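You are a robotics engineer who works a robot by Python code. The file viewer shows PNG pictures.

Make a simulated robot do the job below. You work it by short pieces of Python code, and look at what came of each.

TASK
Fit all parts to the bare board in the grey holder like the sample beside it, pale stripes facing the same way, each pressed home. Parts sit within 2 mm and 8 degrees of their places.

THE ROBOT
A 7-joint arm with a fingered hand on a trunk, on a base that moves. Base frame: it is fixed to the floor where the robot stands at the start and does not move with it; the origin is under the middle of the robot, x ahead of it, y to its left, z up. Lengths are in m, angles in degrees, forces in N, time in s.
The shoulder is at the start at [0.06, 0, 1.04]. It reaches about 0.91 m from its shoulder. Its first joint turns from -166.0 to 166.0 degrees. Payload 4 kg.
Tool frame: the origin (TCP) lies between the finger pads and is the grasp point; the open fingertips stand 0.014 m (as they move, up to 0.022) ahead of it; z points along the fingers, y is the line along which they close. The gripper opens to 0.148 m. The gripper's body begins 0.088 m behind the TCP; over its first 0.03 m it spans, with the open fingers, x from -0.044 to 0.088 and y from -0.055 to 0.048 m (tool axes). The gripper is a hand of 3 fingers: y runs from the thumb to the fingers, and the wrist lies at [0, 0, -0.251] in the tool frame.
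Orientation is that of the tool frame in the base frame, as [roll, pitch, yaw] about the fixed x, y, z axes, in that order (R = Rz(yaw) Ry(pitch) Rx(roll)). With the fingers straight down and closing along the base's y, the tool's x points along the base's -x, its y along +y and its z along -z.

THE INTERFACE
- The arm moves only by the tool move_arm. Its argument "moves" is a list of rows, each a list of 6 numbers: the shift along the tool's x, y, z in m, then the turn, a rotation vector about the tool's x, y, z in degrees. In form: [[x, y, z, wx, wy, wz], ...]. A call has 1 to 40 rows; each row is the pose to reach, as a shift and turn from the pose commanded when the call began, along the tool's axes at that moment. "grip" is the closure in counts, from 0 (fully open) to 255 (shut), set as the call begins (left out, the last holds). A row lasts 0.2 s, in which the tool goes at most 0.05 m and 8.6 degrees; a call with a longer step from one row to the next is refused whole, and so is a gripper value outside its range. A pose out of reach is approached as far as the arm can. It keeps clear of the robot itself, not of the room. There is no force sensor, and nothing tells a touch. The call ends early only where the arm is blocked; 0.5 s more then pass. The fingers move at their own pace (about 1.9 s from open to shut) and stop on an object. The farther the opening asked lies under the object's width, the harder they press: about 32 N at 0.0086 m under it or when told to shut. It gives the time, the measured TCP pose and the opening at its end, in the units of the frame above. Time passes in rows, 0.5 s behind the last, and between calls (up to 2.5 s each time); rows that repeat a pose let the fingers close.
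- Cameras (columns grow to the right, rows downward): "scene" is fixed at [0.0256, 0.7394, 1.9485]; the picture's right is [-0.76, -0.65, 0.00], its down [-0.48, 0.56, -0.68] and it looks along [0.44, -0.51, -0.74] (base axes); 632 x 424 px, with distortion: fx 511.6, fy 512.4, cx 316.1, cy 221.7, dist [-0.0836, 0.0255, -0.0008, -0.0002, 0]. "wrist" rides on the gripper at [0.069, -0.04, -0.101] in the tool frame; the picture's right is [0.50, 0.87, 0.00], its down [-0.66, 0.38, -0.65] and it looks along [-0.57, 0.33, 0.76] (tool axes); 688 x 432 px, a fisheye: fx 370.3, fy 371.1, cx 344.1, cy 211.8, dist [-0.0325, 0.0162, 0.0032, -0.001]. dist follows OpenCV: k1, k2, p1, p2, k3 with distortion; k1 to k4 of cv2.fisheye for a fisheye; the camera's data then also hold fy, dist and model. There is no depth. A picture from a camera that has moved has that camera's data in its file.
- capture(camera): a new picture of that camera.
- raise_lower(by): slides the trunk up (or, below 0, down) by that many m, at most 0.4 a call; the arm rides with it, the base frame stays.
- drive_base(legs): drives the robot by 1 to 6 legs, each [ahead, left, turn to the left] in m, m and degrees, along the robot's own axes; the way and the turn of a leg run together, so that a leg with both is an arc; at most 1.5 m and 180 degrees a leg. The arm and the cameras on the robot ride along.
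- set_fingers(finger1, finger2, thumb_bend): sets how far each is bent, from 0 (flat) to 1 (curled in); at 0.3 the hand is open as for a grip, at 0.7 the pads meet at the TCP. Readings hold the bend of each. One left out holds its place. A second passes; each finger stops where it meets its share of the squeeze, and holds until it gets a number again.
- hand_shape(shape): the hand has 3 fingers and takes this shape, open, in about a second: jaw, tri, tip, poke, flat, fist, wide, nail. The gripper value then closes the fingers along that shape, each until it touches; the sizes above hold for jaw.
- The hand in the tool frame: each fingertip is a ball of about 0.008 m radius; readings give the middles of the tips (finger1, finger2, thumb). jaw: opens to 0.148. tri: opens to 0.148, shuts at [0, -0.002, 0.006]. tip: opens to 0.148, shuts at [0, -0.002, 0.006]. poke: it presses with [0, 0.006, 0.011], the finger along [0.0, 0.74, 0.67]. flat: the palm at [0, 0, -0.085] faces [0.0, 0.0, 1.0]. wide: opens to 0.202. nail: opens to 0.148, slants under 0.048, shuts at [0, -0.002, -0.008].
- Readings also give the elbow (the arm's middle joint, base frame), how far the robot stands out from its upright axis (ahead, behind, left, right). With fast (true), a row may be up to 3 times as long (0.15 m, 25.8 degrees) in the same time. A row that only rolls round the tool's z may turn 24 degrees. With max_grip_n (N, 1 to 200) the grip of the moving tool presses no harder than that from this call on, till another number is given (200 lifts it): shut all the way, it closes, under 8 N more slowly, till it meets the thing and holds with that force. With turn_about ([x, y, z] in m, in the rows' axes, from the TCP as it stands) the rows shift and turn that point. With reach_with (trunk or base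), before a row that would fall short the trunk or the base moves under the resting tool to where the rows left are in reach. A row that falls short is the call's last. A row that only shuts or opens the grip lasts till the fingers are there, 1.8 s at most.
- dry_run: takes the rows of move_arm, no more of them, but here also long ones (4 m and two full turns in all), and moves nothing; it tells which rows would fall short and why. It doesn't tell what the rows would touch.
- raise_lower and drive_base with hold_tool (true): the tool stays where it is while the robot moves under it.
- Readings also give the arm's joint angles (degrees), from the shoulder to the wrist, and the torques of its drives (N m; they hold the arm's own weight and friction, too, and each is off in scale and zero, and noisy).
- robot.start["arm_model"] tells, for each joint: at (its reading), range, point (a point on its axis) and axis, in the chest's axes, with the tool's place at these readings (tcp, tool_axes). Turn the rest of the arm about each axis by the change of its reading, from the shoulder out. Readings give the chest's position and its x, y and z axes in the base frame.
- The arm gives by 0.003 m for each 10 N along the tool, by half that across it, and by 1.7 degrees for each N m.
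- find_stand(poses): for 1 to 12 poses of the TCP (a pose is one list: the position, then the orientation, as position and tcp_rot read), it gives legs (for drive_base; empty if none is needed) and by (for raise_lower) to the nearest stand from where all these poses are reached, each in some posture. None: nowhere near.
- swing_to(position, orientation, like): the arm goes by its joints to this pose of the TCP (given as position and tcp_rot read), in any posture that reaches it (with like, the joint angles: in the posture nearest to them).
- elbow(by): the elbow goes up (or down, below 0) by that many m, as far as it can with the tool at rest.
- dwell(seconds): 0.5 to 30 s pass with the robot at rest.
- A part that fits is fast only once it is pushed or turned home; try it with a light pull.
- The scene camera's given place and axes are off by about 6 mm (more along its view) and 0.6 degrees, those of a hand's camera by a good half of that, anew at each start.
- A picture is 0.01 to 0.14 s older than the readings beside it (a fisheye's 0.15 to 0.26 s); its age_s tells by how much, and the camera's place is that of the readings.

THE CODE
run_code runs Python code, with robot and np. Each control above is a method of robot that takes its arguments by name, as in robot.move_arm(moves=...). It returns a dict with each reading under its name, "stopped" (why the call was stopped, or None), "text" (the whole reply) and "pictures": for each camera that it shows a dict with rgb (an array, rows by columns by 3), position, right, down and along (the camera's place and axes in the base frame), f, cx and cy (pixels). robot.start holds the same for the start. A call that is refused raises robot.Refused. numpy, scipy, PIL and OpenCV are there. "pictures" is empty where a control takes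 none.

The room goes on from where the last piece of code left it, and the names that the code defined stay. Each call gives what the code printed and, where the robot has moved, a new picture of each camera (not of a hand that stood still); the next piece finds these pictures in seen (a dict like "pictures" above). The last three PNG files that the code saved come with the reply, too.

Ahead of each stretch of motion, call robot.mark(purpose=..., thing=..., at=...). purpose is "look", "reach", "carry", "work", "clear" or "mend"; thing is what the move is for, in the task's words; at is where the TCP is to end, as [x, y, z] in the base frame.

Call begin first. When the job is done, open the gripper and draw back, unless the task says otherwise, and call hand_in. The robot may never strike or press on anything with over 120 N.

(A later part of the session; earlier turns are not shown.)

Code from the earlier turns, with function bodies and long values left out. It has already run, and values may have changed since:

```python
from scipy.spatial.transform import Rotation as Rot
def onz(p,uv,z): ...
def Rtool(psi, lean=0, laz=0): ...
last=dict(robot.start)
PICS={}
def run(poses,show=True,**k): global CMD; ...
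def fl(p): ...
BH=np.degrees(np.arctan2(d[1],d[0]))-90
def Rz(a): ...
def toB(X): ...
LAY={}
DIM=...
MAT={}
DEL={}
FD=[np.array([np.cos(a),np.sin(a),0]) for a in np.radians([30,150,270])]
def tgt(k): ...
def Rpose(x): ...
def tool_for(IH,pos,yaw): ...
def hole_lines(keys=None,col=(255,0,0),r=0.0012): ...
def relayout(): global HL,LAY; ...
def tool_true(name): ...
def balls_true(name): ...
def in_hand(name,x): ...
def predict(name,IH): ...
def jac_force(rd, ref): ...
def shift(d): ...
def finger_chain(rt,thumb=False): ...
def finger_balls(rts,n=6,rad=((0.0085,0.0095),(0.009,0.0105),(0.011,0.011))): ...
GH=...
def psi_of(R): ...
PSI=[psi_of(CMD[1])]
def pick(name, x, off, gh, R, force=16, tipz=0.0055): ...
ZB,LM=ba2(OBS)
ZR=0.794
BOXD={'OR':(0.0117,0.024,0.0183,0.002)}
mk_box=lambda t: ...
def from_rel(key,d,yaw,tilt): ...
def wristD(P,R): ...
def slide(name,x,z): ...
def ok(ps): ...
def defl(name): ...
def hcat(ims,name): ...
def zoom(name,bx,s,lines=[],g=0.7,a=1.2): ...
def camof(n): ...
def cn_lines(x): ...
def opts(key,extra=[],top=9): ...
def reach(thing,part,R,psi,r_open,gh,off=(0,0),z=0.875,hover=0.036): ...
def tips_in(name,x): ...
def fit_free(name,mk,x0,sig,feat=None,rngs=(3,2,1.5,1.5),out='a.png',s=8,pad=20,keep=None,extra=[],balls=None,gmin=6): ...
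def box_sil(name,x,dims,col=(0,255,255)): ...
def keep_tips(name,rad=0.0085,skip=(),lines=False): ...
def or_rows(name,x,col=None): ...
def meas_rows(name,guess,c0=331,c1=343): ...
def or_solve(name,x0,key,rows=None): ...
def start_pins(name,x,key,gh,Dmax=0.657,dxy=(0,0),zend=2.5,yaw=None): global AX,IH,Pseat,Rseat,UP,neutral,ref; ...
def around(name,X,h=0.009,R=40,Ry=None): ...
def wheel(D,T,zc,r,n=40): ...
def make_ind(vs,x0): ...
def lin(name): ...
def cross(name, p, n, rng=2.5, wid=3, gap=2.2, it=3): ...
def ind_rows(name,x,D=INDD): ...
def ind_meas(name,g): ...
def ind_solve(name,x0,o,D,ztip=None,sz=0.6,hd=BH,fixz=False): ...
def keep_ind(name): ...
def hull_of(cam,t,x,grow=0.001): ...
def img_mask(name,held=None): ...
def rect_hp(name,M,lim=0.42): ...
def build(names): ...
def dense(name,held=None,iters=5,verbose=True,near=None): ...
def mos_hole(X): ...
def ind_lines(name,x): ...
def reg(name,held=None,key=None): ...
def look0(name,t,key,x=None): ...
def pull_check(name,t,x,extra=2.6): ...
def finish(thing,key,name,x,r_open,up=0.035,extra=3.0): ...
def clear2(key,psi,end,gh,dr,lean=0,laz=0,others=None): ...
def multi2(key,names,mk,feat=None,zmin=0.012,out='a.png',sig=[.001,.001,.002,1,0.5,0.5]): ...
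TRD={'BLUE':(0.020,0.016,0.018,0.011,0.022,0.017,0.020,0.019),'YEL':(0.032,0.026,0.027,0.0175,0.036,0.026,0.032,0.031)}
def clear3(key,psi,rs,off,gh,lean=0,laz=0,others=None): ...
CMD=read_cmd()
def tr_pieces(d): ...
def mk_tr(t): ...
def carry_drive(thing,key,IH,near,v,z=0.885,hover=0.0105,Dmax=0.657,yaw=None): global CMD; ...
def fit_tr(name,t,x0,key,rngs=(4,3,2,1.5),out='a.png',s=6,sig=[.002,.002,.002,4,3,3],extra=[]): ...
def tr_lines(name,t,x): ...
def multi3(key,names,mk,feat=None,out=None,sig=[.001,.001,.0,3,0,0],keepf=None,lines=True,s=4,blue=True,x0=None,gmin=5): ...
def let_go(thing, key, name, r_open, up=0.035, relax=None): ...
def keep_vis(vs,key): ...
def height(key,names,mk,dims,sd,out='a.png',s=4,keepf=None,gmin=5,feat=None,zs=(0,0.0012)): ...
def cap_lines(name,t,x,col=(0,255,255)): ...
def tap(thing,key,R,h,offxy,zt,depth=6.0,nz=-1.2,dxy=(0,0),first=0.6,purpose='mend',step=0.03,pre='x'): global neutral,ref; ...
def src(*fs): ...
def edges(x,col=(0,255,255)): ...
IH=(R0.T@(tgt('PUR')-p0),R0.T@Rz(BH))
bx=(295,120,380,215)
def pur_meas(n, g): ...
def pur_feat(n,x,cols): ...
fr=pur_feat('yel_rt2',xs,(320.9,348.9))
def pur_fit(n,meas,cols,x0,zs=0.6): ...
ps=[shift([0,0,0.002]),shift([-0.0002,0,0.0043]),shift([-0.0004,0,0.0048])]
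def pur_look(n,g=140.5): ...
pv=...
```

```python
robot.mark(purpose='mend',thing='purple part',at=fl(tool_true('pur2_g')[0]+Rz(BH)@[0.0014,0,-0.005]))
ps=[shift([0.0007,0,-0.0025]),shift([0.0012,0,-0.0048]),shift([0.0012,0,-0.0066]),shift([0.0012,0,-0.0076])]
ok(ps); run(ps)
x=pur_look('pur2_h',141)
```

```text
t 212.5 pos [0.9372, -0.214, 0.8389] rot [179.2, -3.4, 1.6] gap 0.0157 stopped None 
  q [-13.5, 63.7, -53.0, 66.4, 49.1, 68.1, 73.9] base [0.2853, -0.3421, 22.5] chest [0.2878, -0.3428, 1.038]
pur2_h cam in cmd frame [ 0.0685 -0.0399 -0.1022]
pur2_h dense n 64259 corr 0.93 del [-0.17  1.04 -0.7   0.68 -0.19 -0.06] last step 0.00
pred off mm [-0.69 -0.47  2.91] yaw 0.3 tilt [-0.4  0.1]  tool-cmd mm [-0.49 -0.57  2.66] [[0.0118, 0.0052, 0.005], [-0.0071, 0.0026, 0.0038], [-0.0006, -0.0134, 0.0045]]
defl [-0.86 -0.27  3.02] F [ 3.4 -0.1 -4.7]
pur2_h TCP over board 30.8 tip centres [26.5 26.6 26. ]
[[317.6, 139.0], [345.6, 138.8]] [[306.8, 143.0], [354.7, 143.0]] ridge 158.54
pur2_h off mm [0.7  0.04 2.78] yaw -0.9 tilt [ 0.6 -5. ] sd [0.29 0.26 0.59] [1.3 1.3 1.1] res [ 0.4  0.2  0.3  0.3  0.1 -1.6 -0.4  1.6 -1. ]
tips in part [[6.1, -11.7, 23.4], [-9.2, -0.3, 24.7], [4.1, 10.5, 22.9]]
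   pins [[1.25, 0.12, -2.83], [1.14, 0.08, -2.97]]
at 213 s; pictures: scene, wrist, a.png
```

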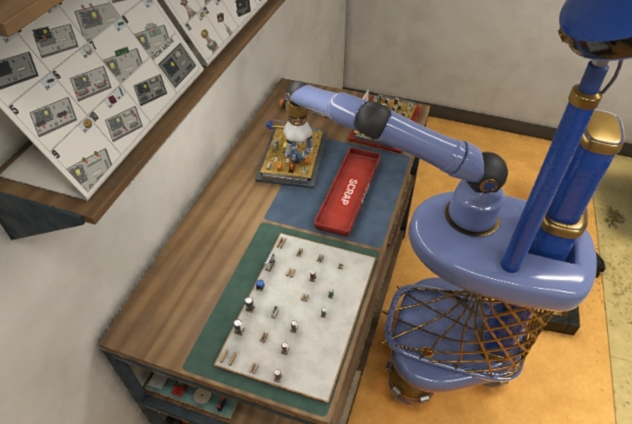

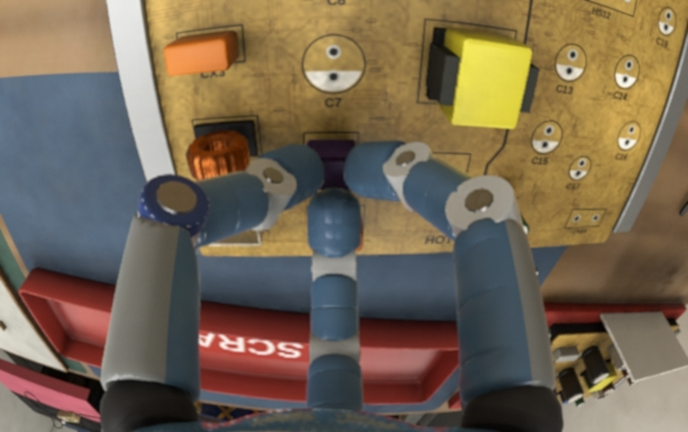

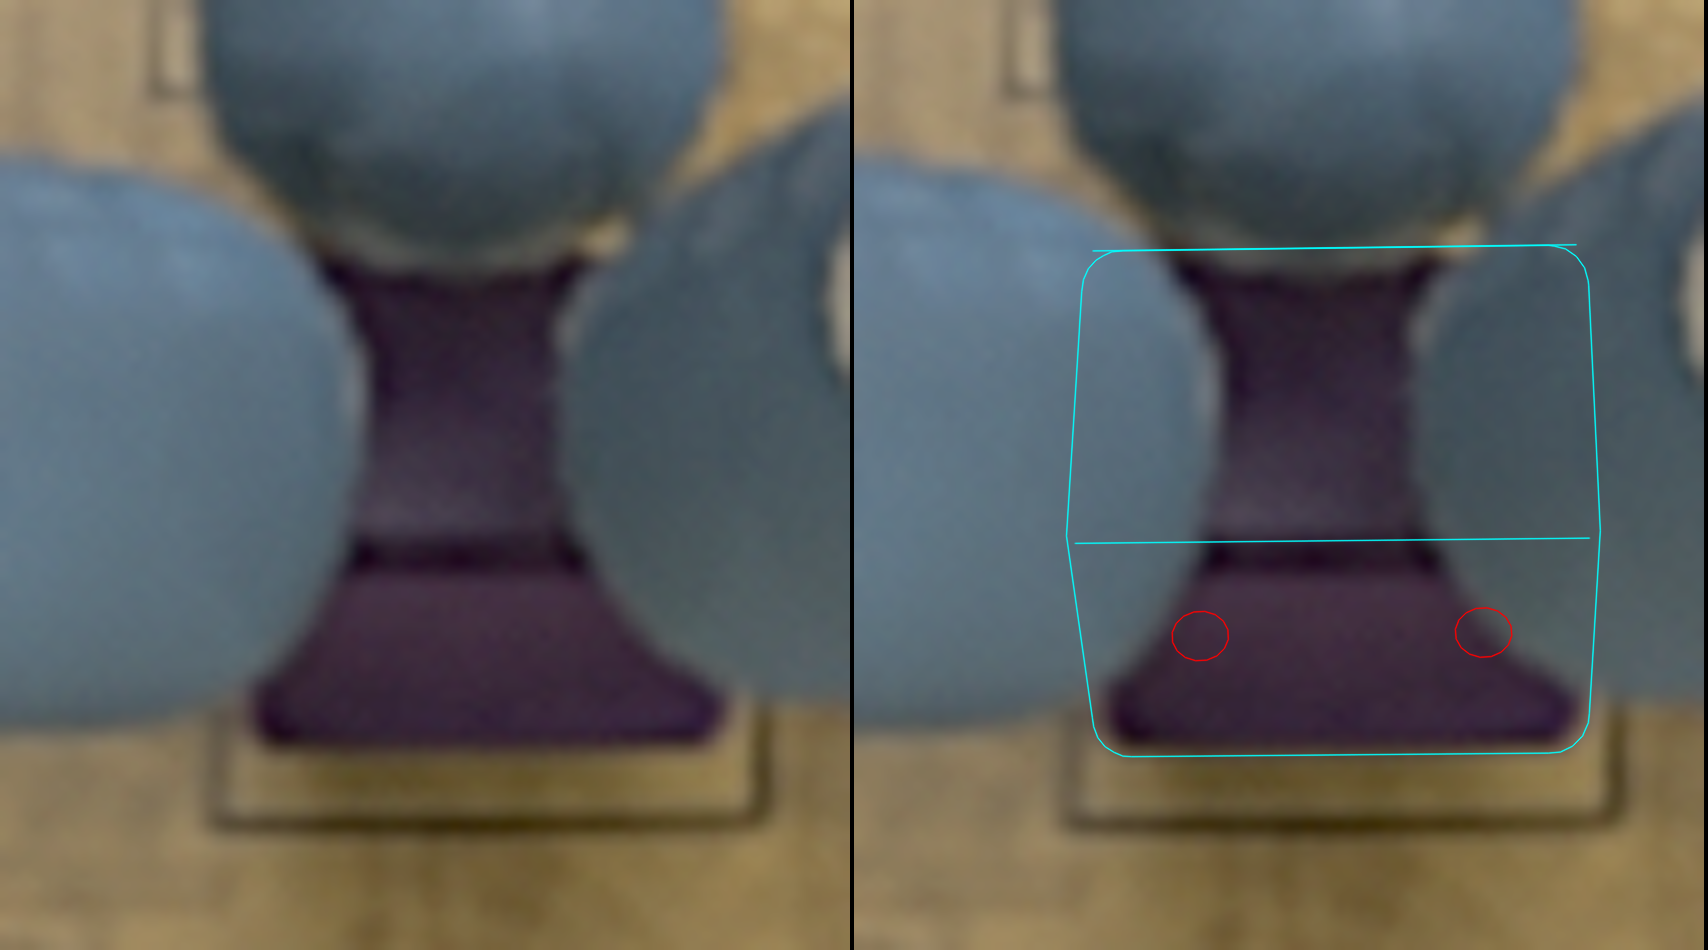

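```python
x=from_rel('PUR',[0.6,0.0,2.8],-0.5,[0.3,-4.3]); IH=in_hand('pur2_h',x)
P,R=tool_for(IH,tgt('PUR'),BH-0.3); neutral=Rz(BH)@np.array([0.0003,-0.0002,-0.0006])
Pseat=P-neutral; Rseat=R@tool_true('pur2_h')[1].T@CMD[1]; print('lean',np.degrees(np.arccos(-Rseat[2,2])),'shift',((Pseat-CMD[0])@Rz(BH)*1e3).round(2))
robot.mark(purpose='work',thing='purple part',at=fl(P))
R0=CMD[1].copy(); P0=CMD[0].copy(); rv=Rot.from_matrix(Rseat@R0.T).as_rotvec()
ps=[]
for f_,z in((0.5,0.6),(1,-0.3),(1,-3),(1,-5.2),(1,-6.4),(1,-6.8),(1,-6.85)):
    p_=P0+(Pseat-P0)*f_; p_[2]=Pseat[2]+z*1e-3; ps.append((p_,Rot.from_rotvec(rv*f_).as_matrix()@R0))
print((P0[2]-Pseat[2])*1e3); ok(ps); run(ps)
x=pur_look('pur2_i',140)
```

```text
lean 3.0782384204879323 shift [ 0.72 -0.23  0.68]
-0.6811714583443429
t 214.0 pos [0.9396, -0.214, 0.8375] rot [177.0, -0.2, 1.7] gap 0.0162 stopped None 
  q [-11.7, 66.7, -53.3, 59.4, 47.0, 73.4, 77.6] base [0.2853, -0.3421, 22.5] chest [0.2857, -0.3435, 1.0395]
pur2_i cam in cmd frame [ 0.0682 -0.0378 -0.1082]
pur2_i dense n 63063 corr 0.92 del [-1.23 -0.67 -0.62 -1.55  0.4  -1.  ] last step 0.01
pred off mm [ 0.66 -0.33  0.53] yaw -0.6 tilt [-0.  -0.6]  tool-cmd mm [ 0.68 -0.52  6.76] [[0.0118, 0.0052, 0.005], [-0.0071, 0.004, 0.004], [-0.0006, -0.0134, 0.0045]]
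defl [ 0.38 -0.32  7.36] F [ -1.   0. -14.]
pur2_i TCP over board 28.7 tip centres [24.  24.9 23.5]
[[317.6, 139.4], [345.6, 139.1]] [[306.1, 142.0], [354.5, 142.0]] ridge 159.59
pur2_i off mm [ 0.62 -0.07  0.33] yaw -1.2 tilt [ 0.8 -2.5] sd [0.32 0.28 0.58] [1.4 1.3 1.1] res [ 0.2  0.2  0.3  0.2  0.1 -1.1 -0.3  1.7 -1. ]
tips in part [[6.8, -11.7, 23.6], [-9.2, -1.6, 25.0], [4.7, 10.6, 22.8]]
   pins [[0.96, 0.02, -5.27], [0.78, -0.01, -5.45]]
at 214 s; pictures: scene, wrist, a.png
```

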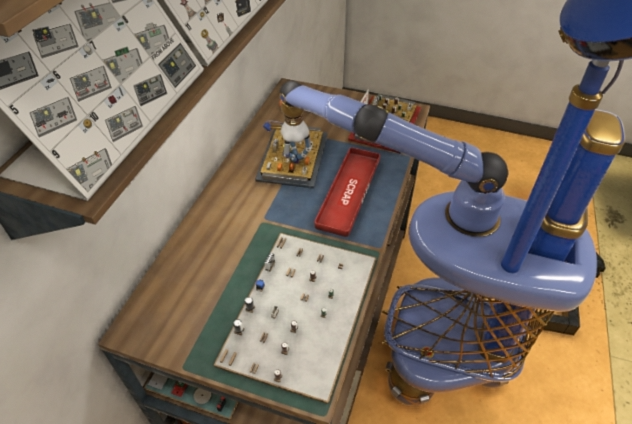

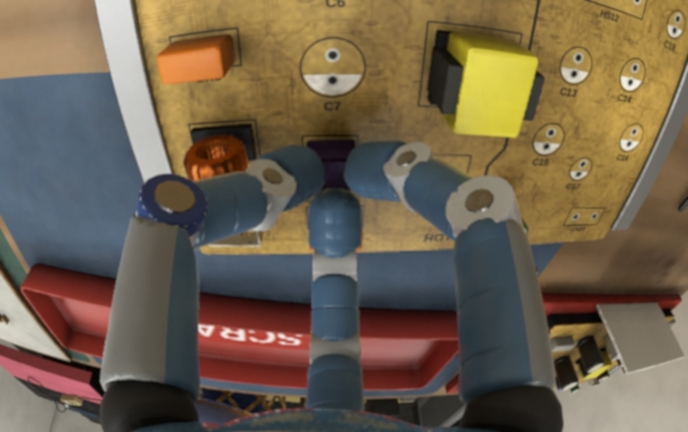

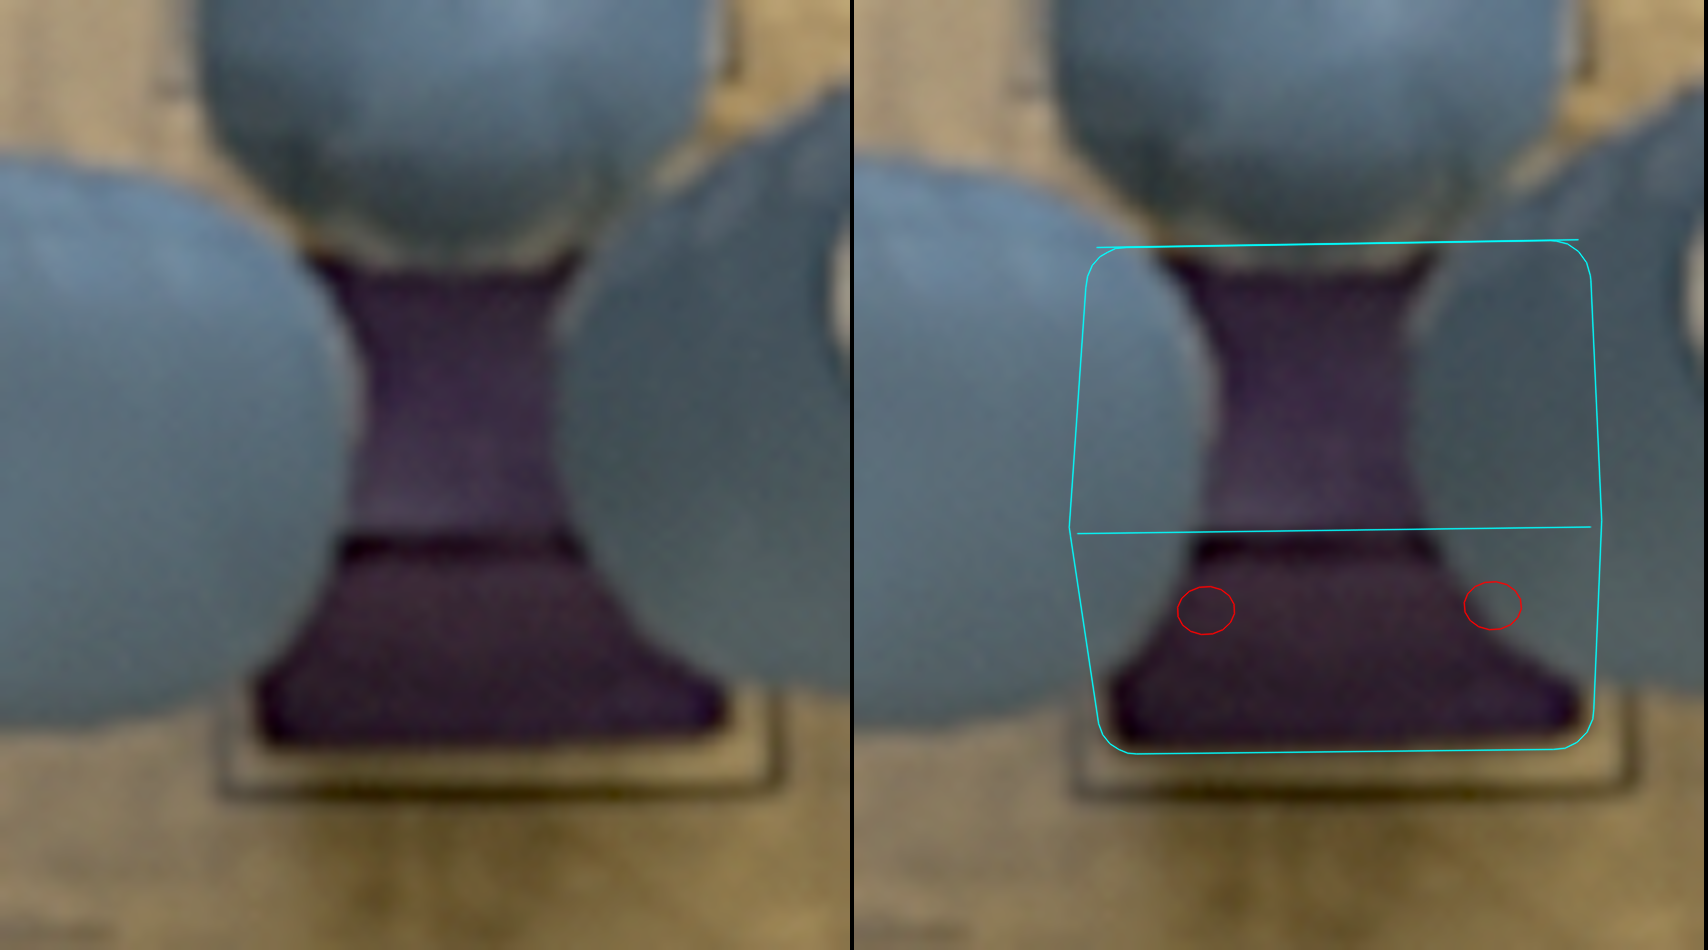

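```python
xs2=x.copy()
rose,n=pull_check('pur2_i','PUR',x,extra=1.9)
for m_ in('pur2_i',n,'yel_rt2'):
    o=pur_meas(m_,(139.5 if m_!='yel_rt2' else 143.7,308.2,355)); b=onz(camof(m_),np.array(o['b']),ZB); print(m_,np.round(o['b'],2).tolist(),'foot edge on board',((toB(b)[:,:2]-LAY['PUR'])*1e3).round(2).tolist())
hcat([zoom('pur2_i',bx,10),zoom(n,bx,10)],'a.png')
```

```text
pur2_iu cam in cmd frame [ 0.069  -0.0409 -0.1011]
pur2_iu dense n 62783 corr 0.92 del [ 0.66 -1.23  1.84 -0.07 -1.19  0.04] last step 0.00
rose 0.49
defl [ 0.39 -0.04 -1.41] F [0.5 0.3 4.6]
pur2_iu TCP over board 29.2 tip centres [24.4 25.4 24.6]
pur2_i [[317.6, 139.4], [345.6, 139.1]] foot edge on board [[7.06, 4.93], [6.93, -6.45]]
pur2_iu [[317.6, 139.2], [345.6, 139.0]] foot edge on board [[6.88, 5.12], [6.71, -6.29]]
yel_rt2 [[317.6, 143.9], [345.6, 143.9]] foot edge on board [[6.9, 7.19], [6.8, -4.22]]
at 215 s; pictures: scene, wrist, a.png
```

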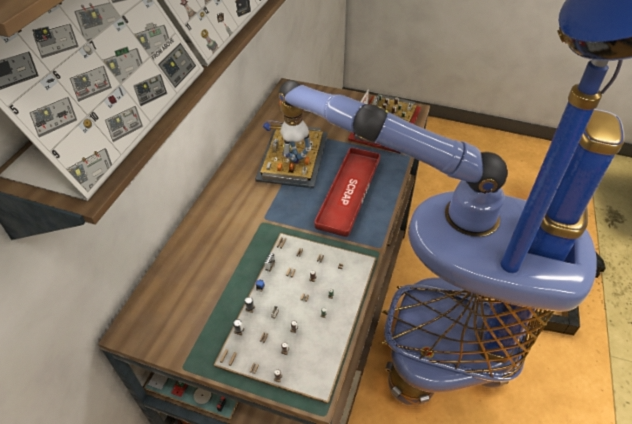

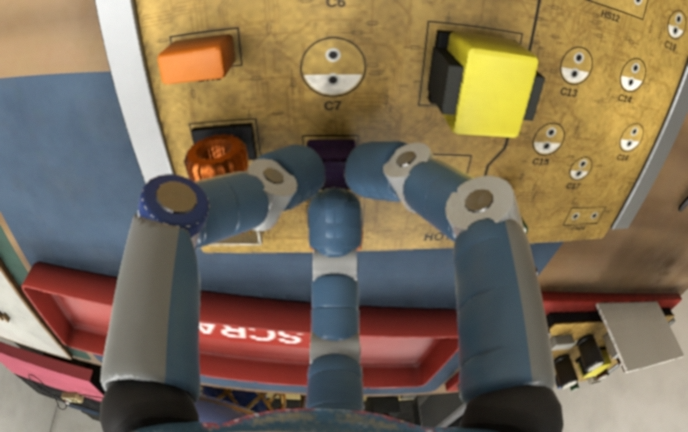

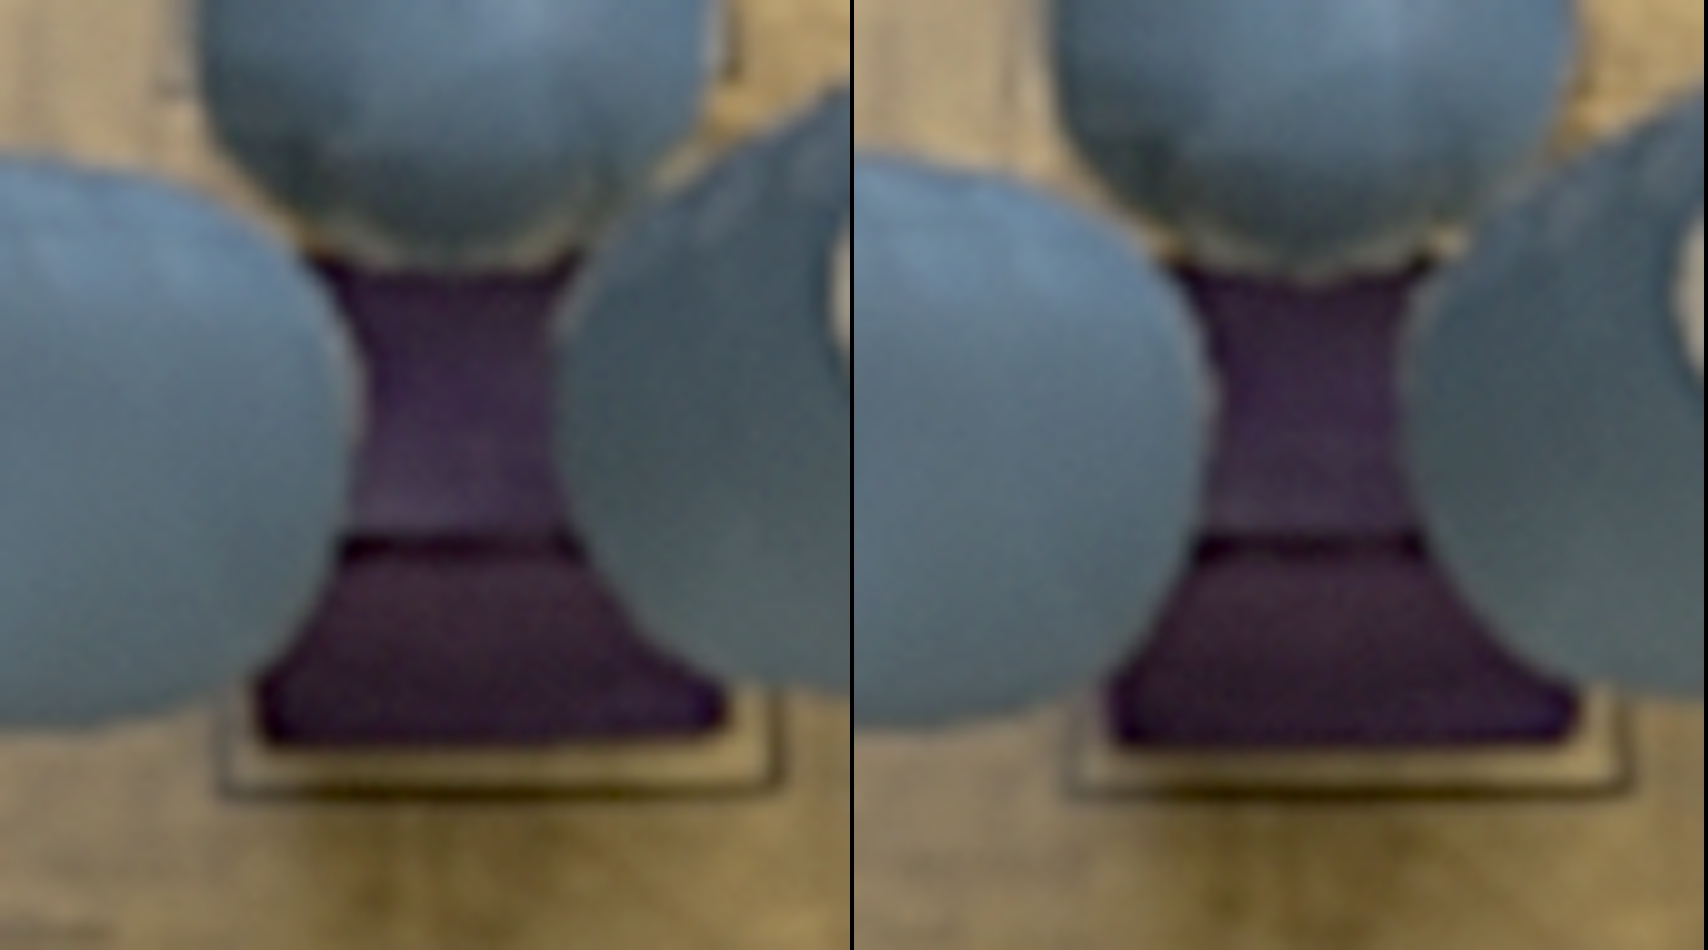

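```python
m_=let_go('purple part','PUR','pur2_i',0.021,up=0.03,relax=n)
print(m_,last['fingertips'])
xx=multi3('PUR',[m_],mk_box('PUR'),sig=[.001,.001,.0,3,0,0],out='a.png',s=10)
```

```text
t 217.4 pos [0.9394, -0.2142, 0.8665] rot [176.9, 0.2, 1.7] gap 0.0259 stopped None 
  q [-11.3, 64.5, -53.8, 57.6, 45.1, 76.9, 78.6] base [0.2853, -0.3421, 22.5] chest [0.2881, -0.3441, 1.0393]
pur2_r cam in cmd frame [ 0.07   -0.0388 -0.1004]
pur2_r dense n 59187 corr 0.93 del [-1.69 -0.26  0.93 -0.5  -0.16  0.15] last step 0.01
pur2_r [[0.0182, 0.0101, 0.0061], [-0.0173, 0.0109, 0.0062], [-0.0008, -0.0206, 0.0057]]
PUR ['pur2_r'] off mm [ 0.07 -0.24  0.  ] yaw -0.7 tilt [0. 0.] sd yaw 0.45 e 0.25
at 217 s; pictures: scene, wrist, a.png
```

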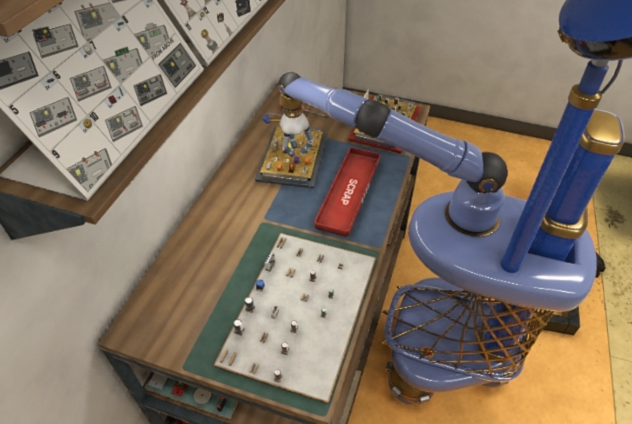

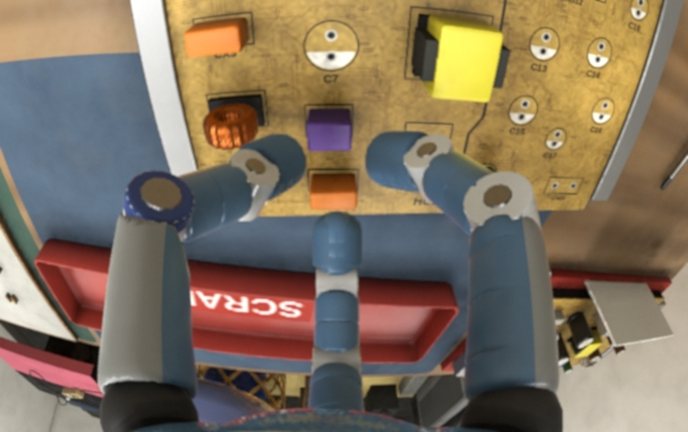

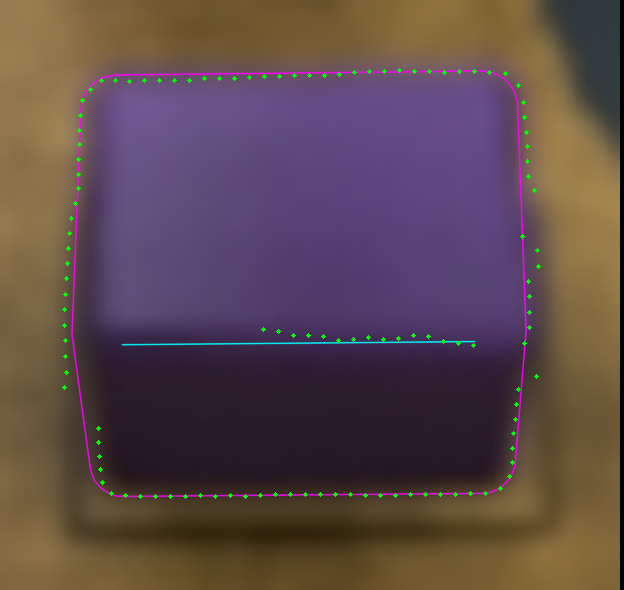

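```python
print(TRD); print(DIM); print({k:np.round(v,4) for k,v in MAT.items()}); print(GH); print(FD)
print([k for k in PICS if k.startswith('yel')])
for n in('yel_h','yel_g','yel_c','yel_p','yel_p5'):
    print(n,psi_of(PICS[n]['cmd'][1]),np.degrees(np.arccos(-PICS[n]['cmd'][1][2,2])).round(1),PICS[n]['read']['fingertips'])
tips_in('yel_p5',np.r_[tgt('YEL'),BH,0,0])
print(PSI,psi_of(CMD[1]))
for psi,off in((-210,np.array([-0.0055,0])),(-120,np.array([0,-0.004])),(-120,np.array([0,0.004]))):
    for r_ in(0.020,0.023,0.026):
        print(psi,off,r_,clear3('BLUE',psi,(r_,r_,r_),off,0.0145))
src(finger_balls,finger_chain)
hcat([zoom('yel_c',(250,90,430,260),5),zoom('yel_p2',(250,90,430,260),5)],'a.png')
```

```text
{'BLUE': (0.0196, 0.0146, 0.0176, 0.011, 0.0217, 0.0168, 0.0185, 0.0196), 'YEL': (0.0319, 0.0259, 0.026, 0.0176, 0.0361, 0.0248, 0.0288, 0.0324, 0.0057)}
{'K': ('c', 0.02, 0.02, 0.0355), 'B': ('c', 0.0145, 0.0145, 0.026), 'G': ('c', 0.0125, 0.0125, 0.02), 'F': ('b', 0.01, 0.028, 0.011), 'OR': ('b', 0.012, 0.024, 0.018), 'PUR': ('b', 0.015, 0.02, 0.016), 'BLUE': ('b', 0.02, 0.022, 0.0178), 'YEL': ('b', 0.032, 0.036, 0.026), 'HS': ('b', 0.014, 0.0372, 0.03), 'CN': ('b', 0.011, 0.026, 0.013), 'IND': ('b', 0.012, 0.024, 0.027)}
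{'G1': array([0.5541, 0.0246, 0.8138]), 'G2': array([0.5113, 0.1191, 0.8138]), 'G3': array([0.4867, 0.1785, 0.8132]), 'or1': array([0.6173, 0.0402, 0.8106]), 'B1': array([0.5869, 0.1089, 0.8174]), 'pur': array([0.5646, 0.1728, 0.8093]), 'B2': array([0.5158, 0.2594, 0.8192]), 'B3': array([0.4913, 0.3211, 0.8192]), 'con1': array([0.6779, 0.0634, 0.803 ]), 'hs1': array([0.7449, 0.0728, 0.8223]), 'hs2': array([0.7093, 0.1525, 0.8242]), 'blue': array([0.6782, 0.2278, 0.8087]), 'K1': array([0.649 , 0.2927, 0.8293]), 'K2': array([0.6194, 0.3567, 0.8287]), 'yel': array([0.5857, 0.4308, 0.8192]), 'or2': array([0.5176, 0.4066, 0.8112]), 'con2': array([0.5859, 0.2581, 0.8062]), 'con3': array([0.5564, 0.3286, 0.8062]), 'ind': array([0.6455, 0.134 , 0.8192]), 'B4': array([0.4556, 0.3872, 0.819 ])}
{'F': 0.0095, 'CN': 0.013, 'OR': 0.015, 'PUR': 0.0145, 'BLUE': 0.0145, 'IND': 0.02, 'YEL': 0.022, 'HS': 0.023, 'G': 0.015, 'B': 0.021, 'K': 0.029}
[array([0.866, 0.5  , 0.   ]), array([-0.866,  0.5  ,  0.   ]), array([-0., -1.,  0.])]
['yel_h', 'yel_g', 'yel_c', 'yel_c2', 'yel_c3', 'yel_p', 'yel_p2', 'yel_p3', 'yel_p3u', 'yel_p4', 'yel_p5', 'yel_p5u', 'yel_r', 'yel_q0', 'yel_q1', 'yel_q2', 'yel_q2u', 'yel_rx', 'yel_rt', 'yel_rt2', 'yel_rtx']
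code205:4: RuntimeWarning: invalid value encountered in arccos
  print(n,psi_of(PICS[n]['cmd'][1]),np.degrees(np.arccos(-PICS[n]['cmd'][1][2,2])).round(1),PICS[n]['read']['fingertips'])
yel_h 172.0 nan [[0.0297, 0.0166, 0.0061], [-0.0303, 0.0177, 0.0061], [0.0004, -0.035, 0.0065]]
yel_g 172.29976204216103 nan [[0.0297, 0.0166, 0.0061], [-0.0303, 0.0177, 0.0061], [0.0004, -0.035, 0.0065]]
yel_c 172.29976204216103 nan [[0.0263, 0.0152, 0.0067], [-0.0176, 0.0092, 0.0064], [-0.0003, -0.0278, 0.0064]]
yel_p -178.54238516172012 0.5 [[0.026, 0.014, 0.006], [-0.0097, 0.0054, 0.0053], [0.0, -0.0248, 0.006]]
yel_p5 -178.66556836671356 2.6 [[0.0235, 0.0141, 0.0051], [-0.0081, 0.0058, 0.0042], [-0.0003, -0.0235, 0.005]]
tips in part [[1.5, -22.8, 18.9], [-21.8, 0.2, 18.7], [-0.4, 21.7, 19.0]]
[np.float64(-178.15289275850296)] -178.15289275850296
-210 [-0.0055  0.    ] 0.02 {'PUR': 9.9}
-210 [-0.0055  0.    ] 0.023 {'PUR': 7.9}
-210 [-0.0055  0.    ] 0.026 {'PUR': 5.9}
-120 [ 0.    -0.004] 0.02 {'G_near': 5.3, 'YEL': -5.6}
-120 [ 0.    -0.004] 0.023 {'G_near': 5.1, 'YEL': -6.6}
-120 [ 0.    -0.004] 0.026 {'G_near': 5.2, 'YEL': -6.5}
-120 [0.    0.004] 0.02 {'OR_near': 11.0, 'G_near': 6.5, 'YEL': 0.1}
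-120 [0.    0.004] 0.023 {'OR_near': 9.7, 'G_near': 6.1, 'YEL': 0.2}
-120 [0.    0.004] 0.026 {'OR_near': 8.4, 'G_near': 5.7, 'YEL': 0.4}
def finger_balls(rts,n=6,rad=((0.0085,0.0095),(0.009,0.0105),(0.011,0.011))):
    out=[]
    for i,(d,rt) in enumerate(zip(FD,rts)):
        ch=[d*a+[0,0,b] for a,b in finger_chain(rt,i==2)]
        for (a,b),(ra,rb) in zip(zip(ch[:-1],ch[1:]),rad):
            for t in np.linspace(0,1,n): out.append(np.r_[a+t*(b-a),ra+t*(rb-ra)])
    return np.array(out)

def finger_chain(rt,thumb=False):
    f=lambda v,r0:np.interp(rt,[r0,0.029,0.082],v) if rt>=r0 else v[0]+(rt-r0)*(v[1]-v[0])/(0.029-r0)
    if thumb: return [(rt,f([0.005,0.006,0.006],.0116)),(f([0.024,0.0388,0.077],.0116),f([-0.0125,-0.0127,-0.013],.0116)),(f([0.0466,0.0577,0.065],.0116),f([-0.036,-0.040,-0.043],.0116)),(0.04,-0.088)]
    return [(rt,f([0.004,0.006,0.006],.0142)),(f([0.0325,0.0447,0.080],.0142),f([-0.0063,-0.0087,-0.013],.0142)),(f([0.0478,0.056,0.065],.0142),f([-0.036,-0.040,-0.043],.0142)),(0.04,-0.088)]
at 217 s; pictures: a.png
```

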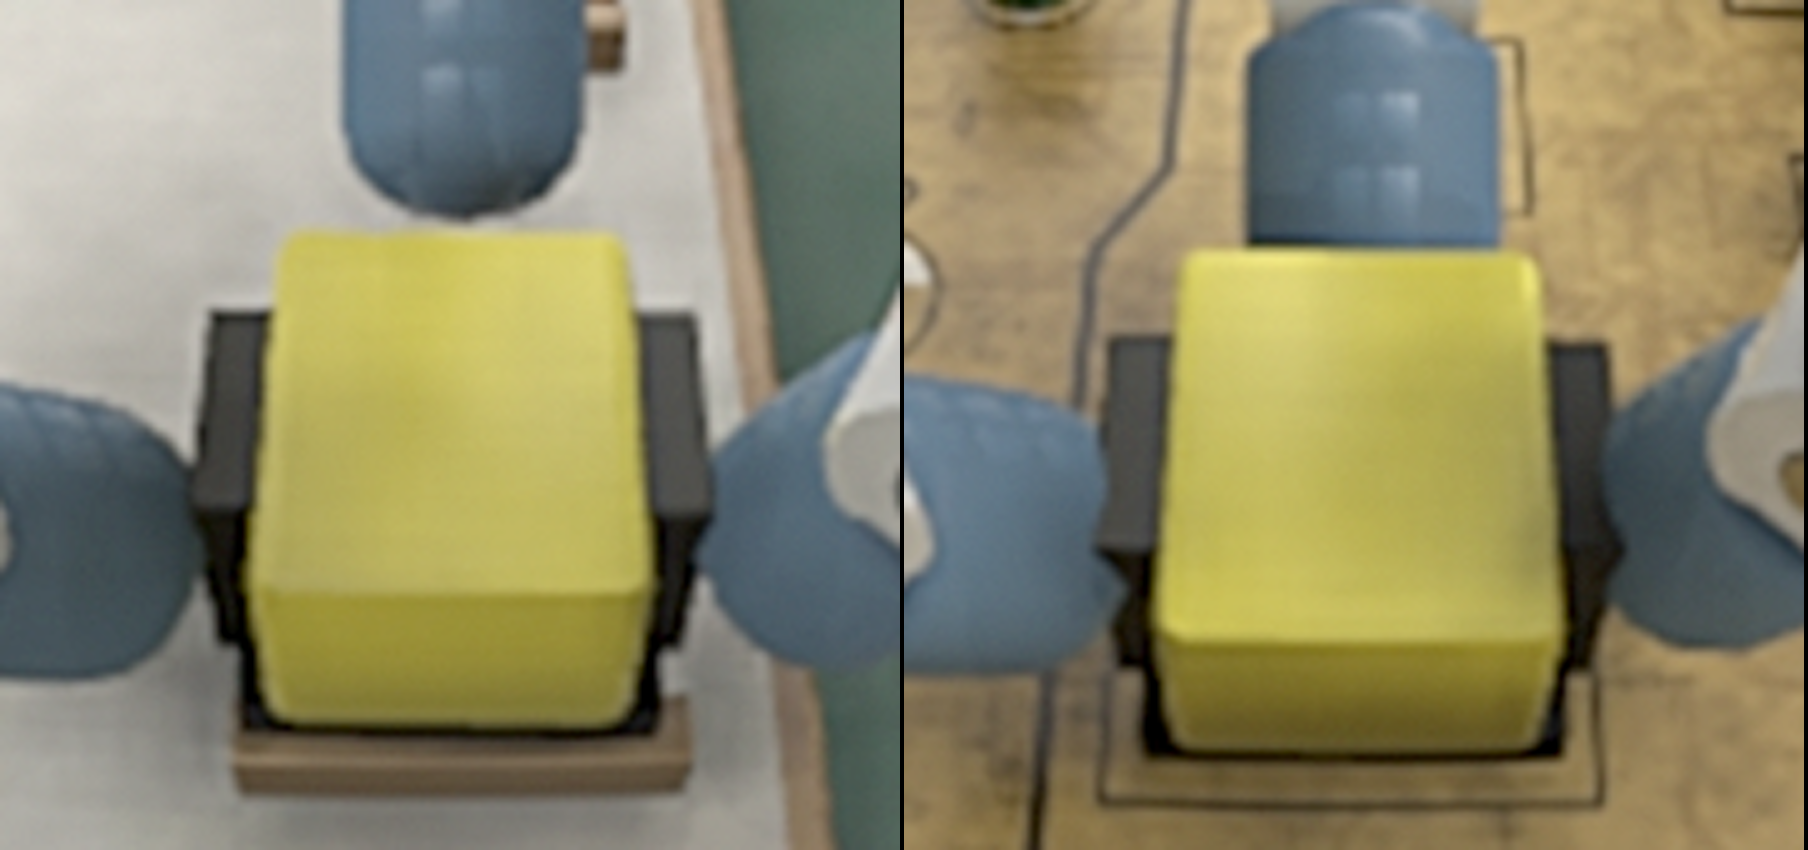

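```python
TRD['BLUE']=(0.0196,0.0146,0.0176,0.011,0.0217,0.0168,0.0185,0.0196,0.0037)
MAT['blue'][:2]=[0.677,0.2265]
Rb=Rtool(22-210); offb=Rz(22)[:2,:2]@[-0.0057,0]
print(wristD(np.r_[MAT['blue'][:2]+offb,ZR+0.02],Rb),wristD(np.r_[MAT['blue'][:2]+offb,0.89],Rb))
w=reach('blue transformer','blue',Rb,-188,0.0255,0.0145,off=offb,z=0.885,hover=0.032)
x0=np.r_[MAT['blue'][:2],ZR,22,0,0]
bxb=around('blue_h',x0,0.009,50); hcat([zoom('blue_h',bxb,9,tr_lines('blue_h','BLUE',x0)),zoom('blue_h',bxb,9)],'a.png')
```

```text
0.6370323201989917 0.6445871368388534
t 220.6 pos [0.6721, 0.2253, 0.845] rot [179.8, 0.1, -8.0] gap 0.0338 stopped None 
  q [-53.6, 71.4, -53.7, 44.1, 50.6, 80.8, 139.5] base [0.2854, -0.3421, 22.5] chest [0.2881, -0.3439, 1.0394]
blue_h cam in cmd frame [ 0.0688 -0.0398 -0.0996]
at 221 s; pictures: scene, wrist, a.png
```

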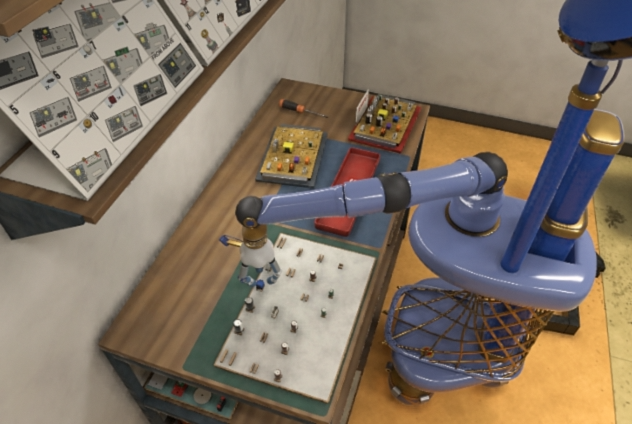

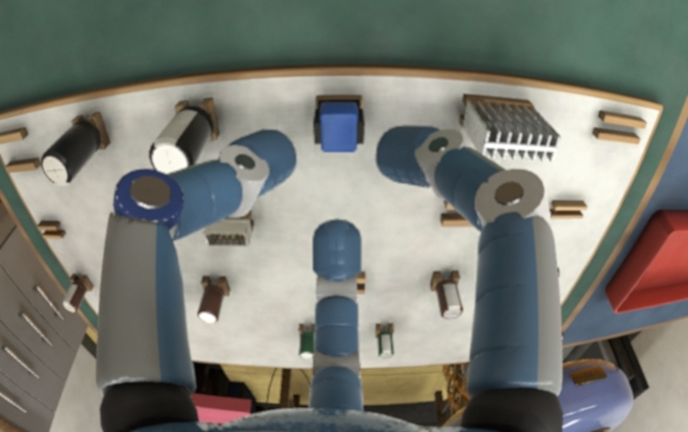

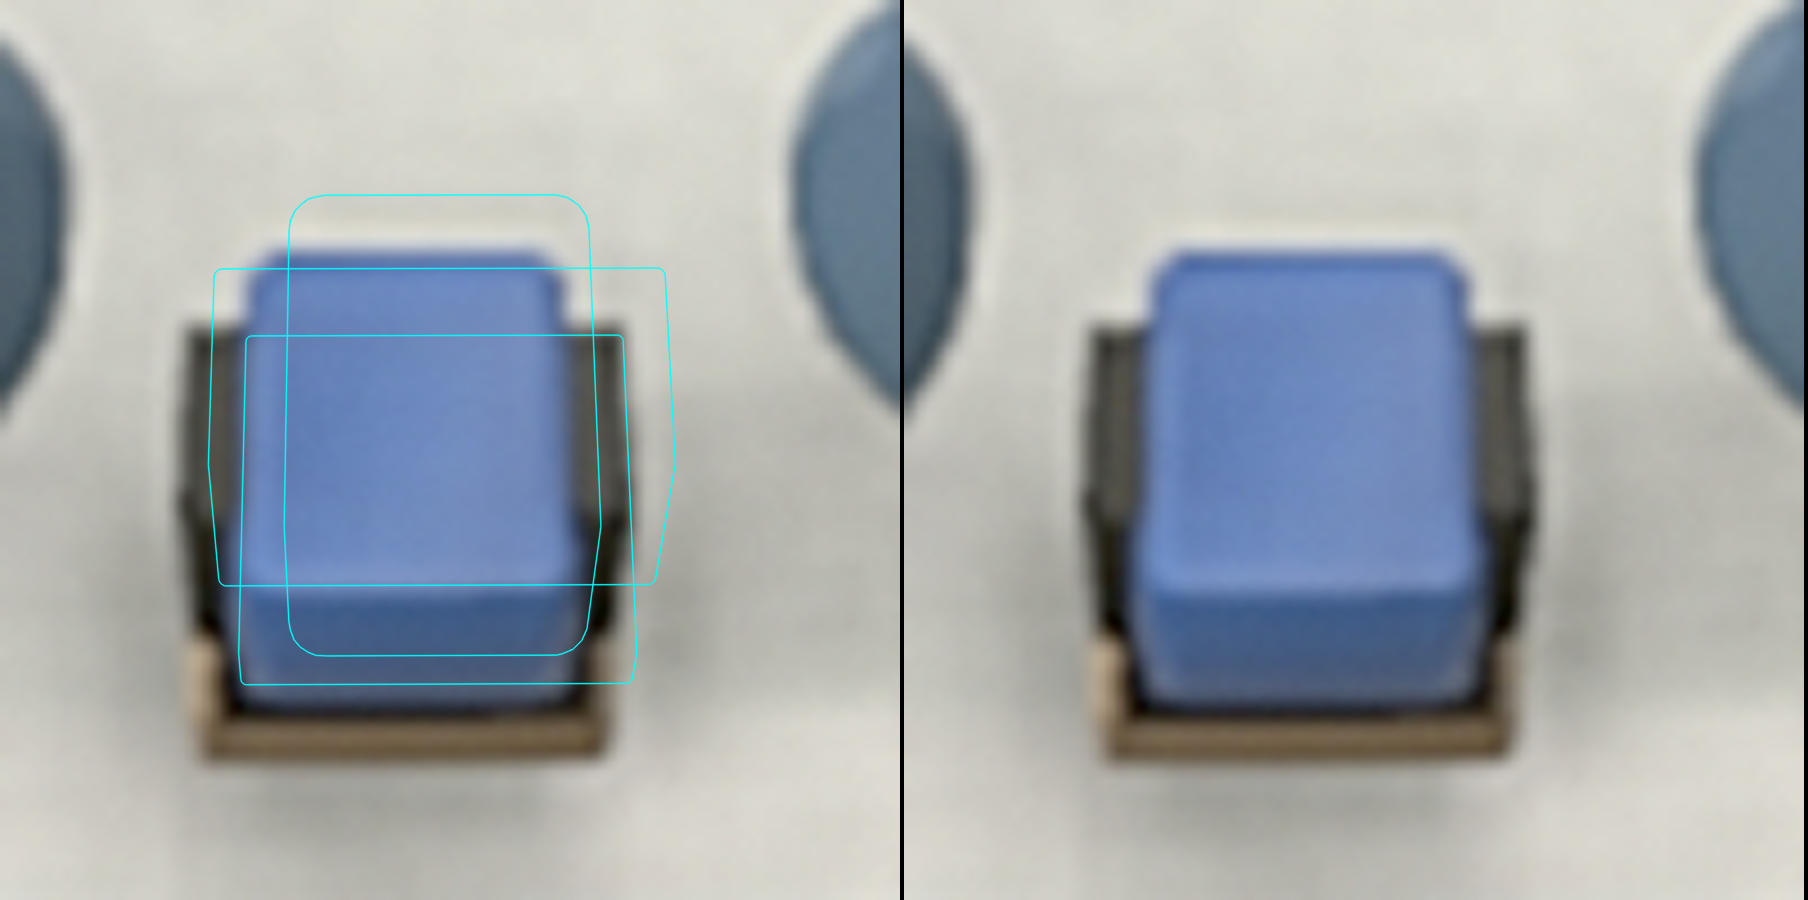

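```python
d0=np.array([0.020,0.0158,0.0178,0.011,0.022,0.017,0.018,0.0198,0.0039]); TRD['BLUE']=tuple(d0)
x0=np.r_[MAT['blue'][:2]+Rz(22)[:2,:2]@[0.003,-0.0018],ZR,22,0,0]
x=fit_free('blue_h',mk_tr('BLUE'),x0,[.002,.002,.0005,3,.5,.5],rngs=(3,2,1.5),out=None)
x=fit_free('blue_h',mk_tr('BLUE'),np.r_[x,d0],[.002,.002,.001,3,.5,.5]+[.0004,.0005,.0006,.0004,.0002,.0006,.0003,.0003,.0003],rngs=(2,1.5,1.5),out='a.png',s=11)
print((x[6:]*1e3).round(2))
```

```text
blue_h [ 0.6787  0.2255  0.7903 22.0179  0.6389 -0.861 ] sd [0.2  0.14 0.34] [0.5 0.5 0.4] e 0.20 in tool [ 6.4 -3.2 54.8]
tips in part [[7.3, -20.9, 48.2], [-31.5, 0.3, 49.6], [5.9, 22.3, 48.3]]
blue_h [ 0.6786  0.2255  0.7906 22.0752  0.7744 -0.7692  0.0199  0.0159  0.0174  0.0109  0.0221  0.0169  0.018   0.02    0.0045] sd [0.37 0.17 0.84] [0.3 0.4 0.5] e 0.08 in tool [ 6.4 -3.3 54.5]
tips in part [[7.3, -20.9, 48.0], [-31.5, 0.4, 49.3], [6.0, 22.4, 47.9]]
[19.86 15.9  17.4  10.94 22.05 16.86 18.01 20.01  4.48]
at 221 s; pictures: a.png
```

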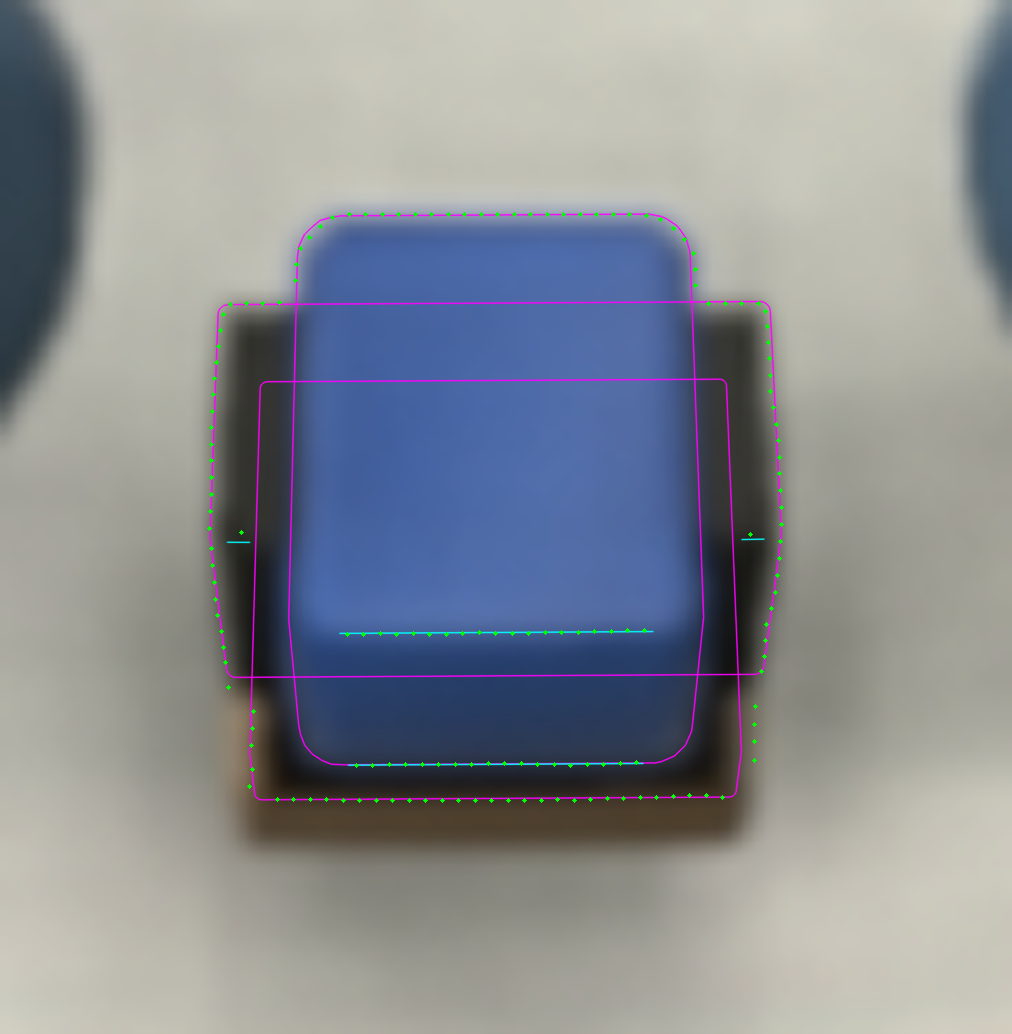

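```python
xh=x.copy(); TRD['BLUE']=tuple(x[6:])
xs_=slide('blue_h',x[:6],0.7922); print(xs_)
Rb=Rtool(22.05-210); offb=Rz(22)[:2,:2]@[-0.0057,0]
w=pick('blue_h',xs_,offb,0.0143,Rb,force=16)
for n in('blue_g','blue_c'):
    print(PICS[n]['read']['fingertips'])
b_=balls_true('blue_g'); b_[:,3]-=0.001
xg=fit_free('blue_g',mk_tr('BLUE'),np.r_[xs_[:3],22,0,0],[.002,.002,.002,3,1,1],rngs=(4,3,2,1.5),out=None,balls=b_)
b_=balls_true('blue_c'); b_[:,3]-=0.001
xc=fit_free('blue_c',mk_tr('BLUE'),xg,[.002,.002,.002,3,3,3],rngs=(4,3,2,1.5),out='a.png',balls=b_)
```

```text
[ 0.6794  0.2258  0.7922 22.0752  0.7744 -0.7692]
correction mm [  2.1   0.3 -33.5]
blue_g cam in cmd frame [ 0.0692 -0.0395 -0.1005]
t 222.9 pos [0.6737, 0.2248, 0.8117] rot [179.9, 0.1, -8.0] gap 0.0206 stopped None 
  q [-53.2, 74.0, -52.3, 44.7, 51.2, 77.5, 139.0] base [0.2854, -0.3421, 22.5] chest [0.2879, -0.344, 1.0394]
blue_c cam in cmd frame [ 0.0692 -0.0397 -0.1   ]
[[0.0178, 0.0102, 0.0062], [-0.011, 0.0055, 0.0066], [-0.0002, -0.0217, 0.0063]]
[[0.0225, 0.0121, 0.0066], [-0.0217, 0.013, 0.0058], [-0.0002, -0.0247, 0.0062]]
[[0.0178, 0.0102, 0.0062], [-0.011, 0.0055, 0.0066], [-0.0002, -0.0217, 0.0063]]
blue_g [  0.6822   0.2264   0.7949  22.2539   5.2826 -12.0823] sd [0.24 0.13 0.43] [0.6 0.5 0.3] e 0.16 in tool [ 7.3 -4.2 17.6]
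tips in part [[7.3, -21.6, 9.7], [-30.2, -0.2, 19.2], [6.2, 21.6, 10.0]]
blue_c [  0.6853   0.226    0.7992  28.6595  -1.1975 -16.2899] sd [0.33 0.21 0.69] [1.  0.7 0.7] e 0.16 in tool [10.4 -4.  12.7]
tips in part [[-1.2, -16.7, 4.5], [-20.7, 3.7, 12.1], [3.8, 19.3, 8.8]]
at 223 s; pictures: scene, wrist, a.png
```

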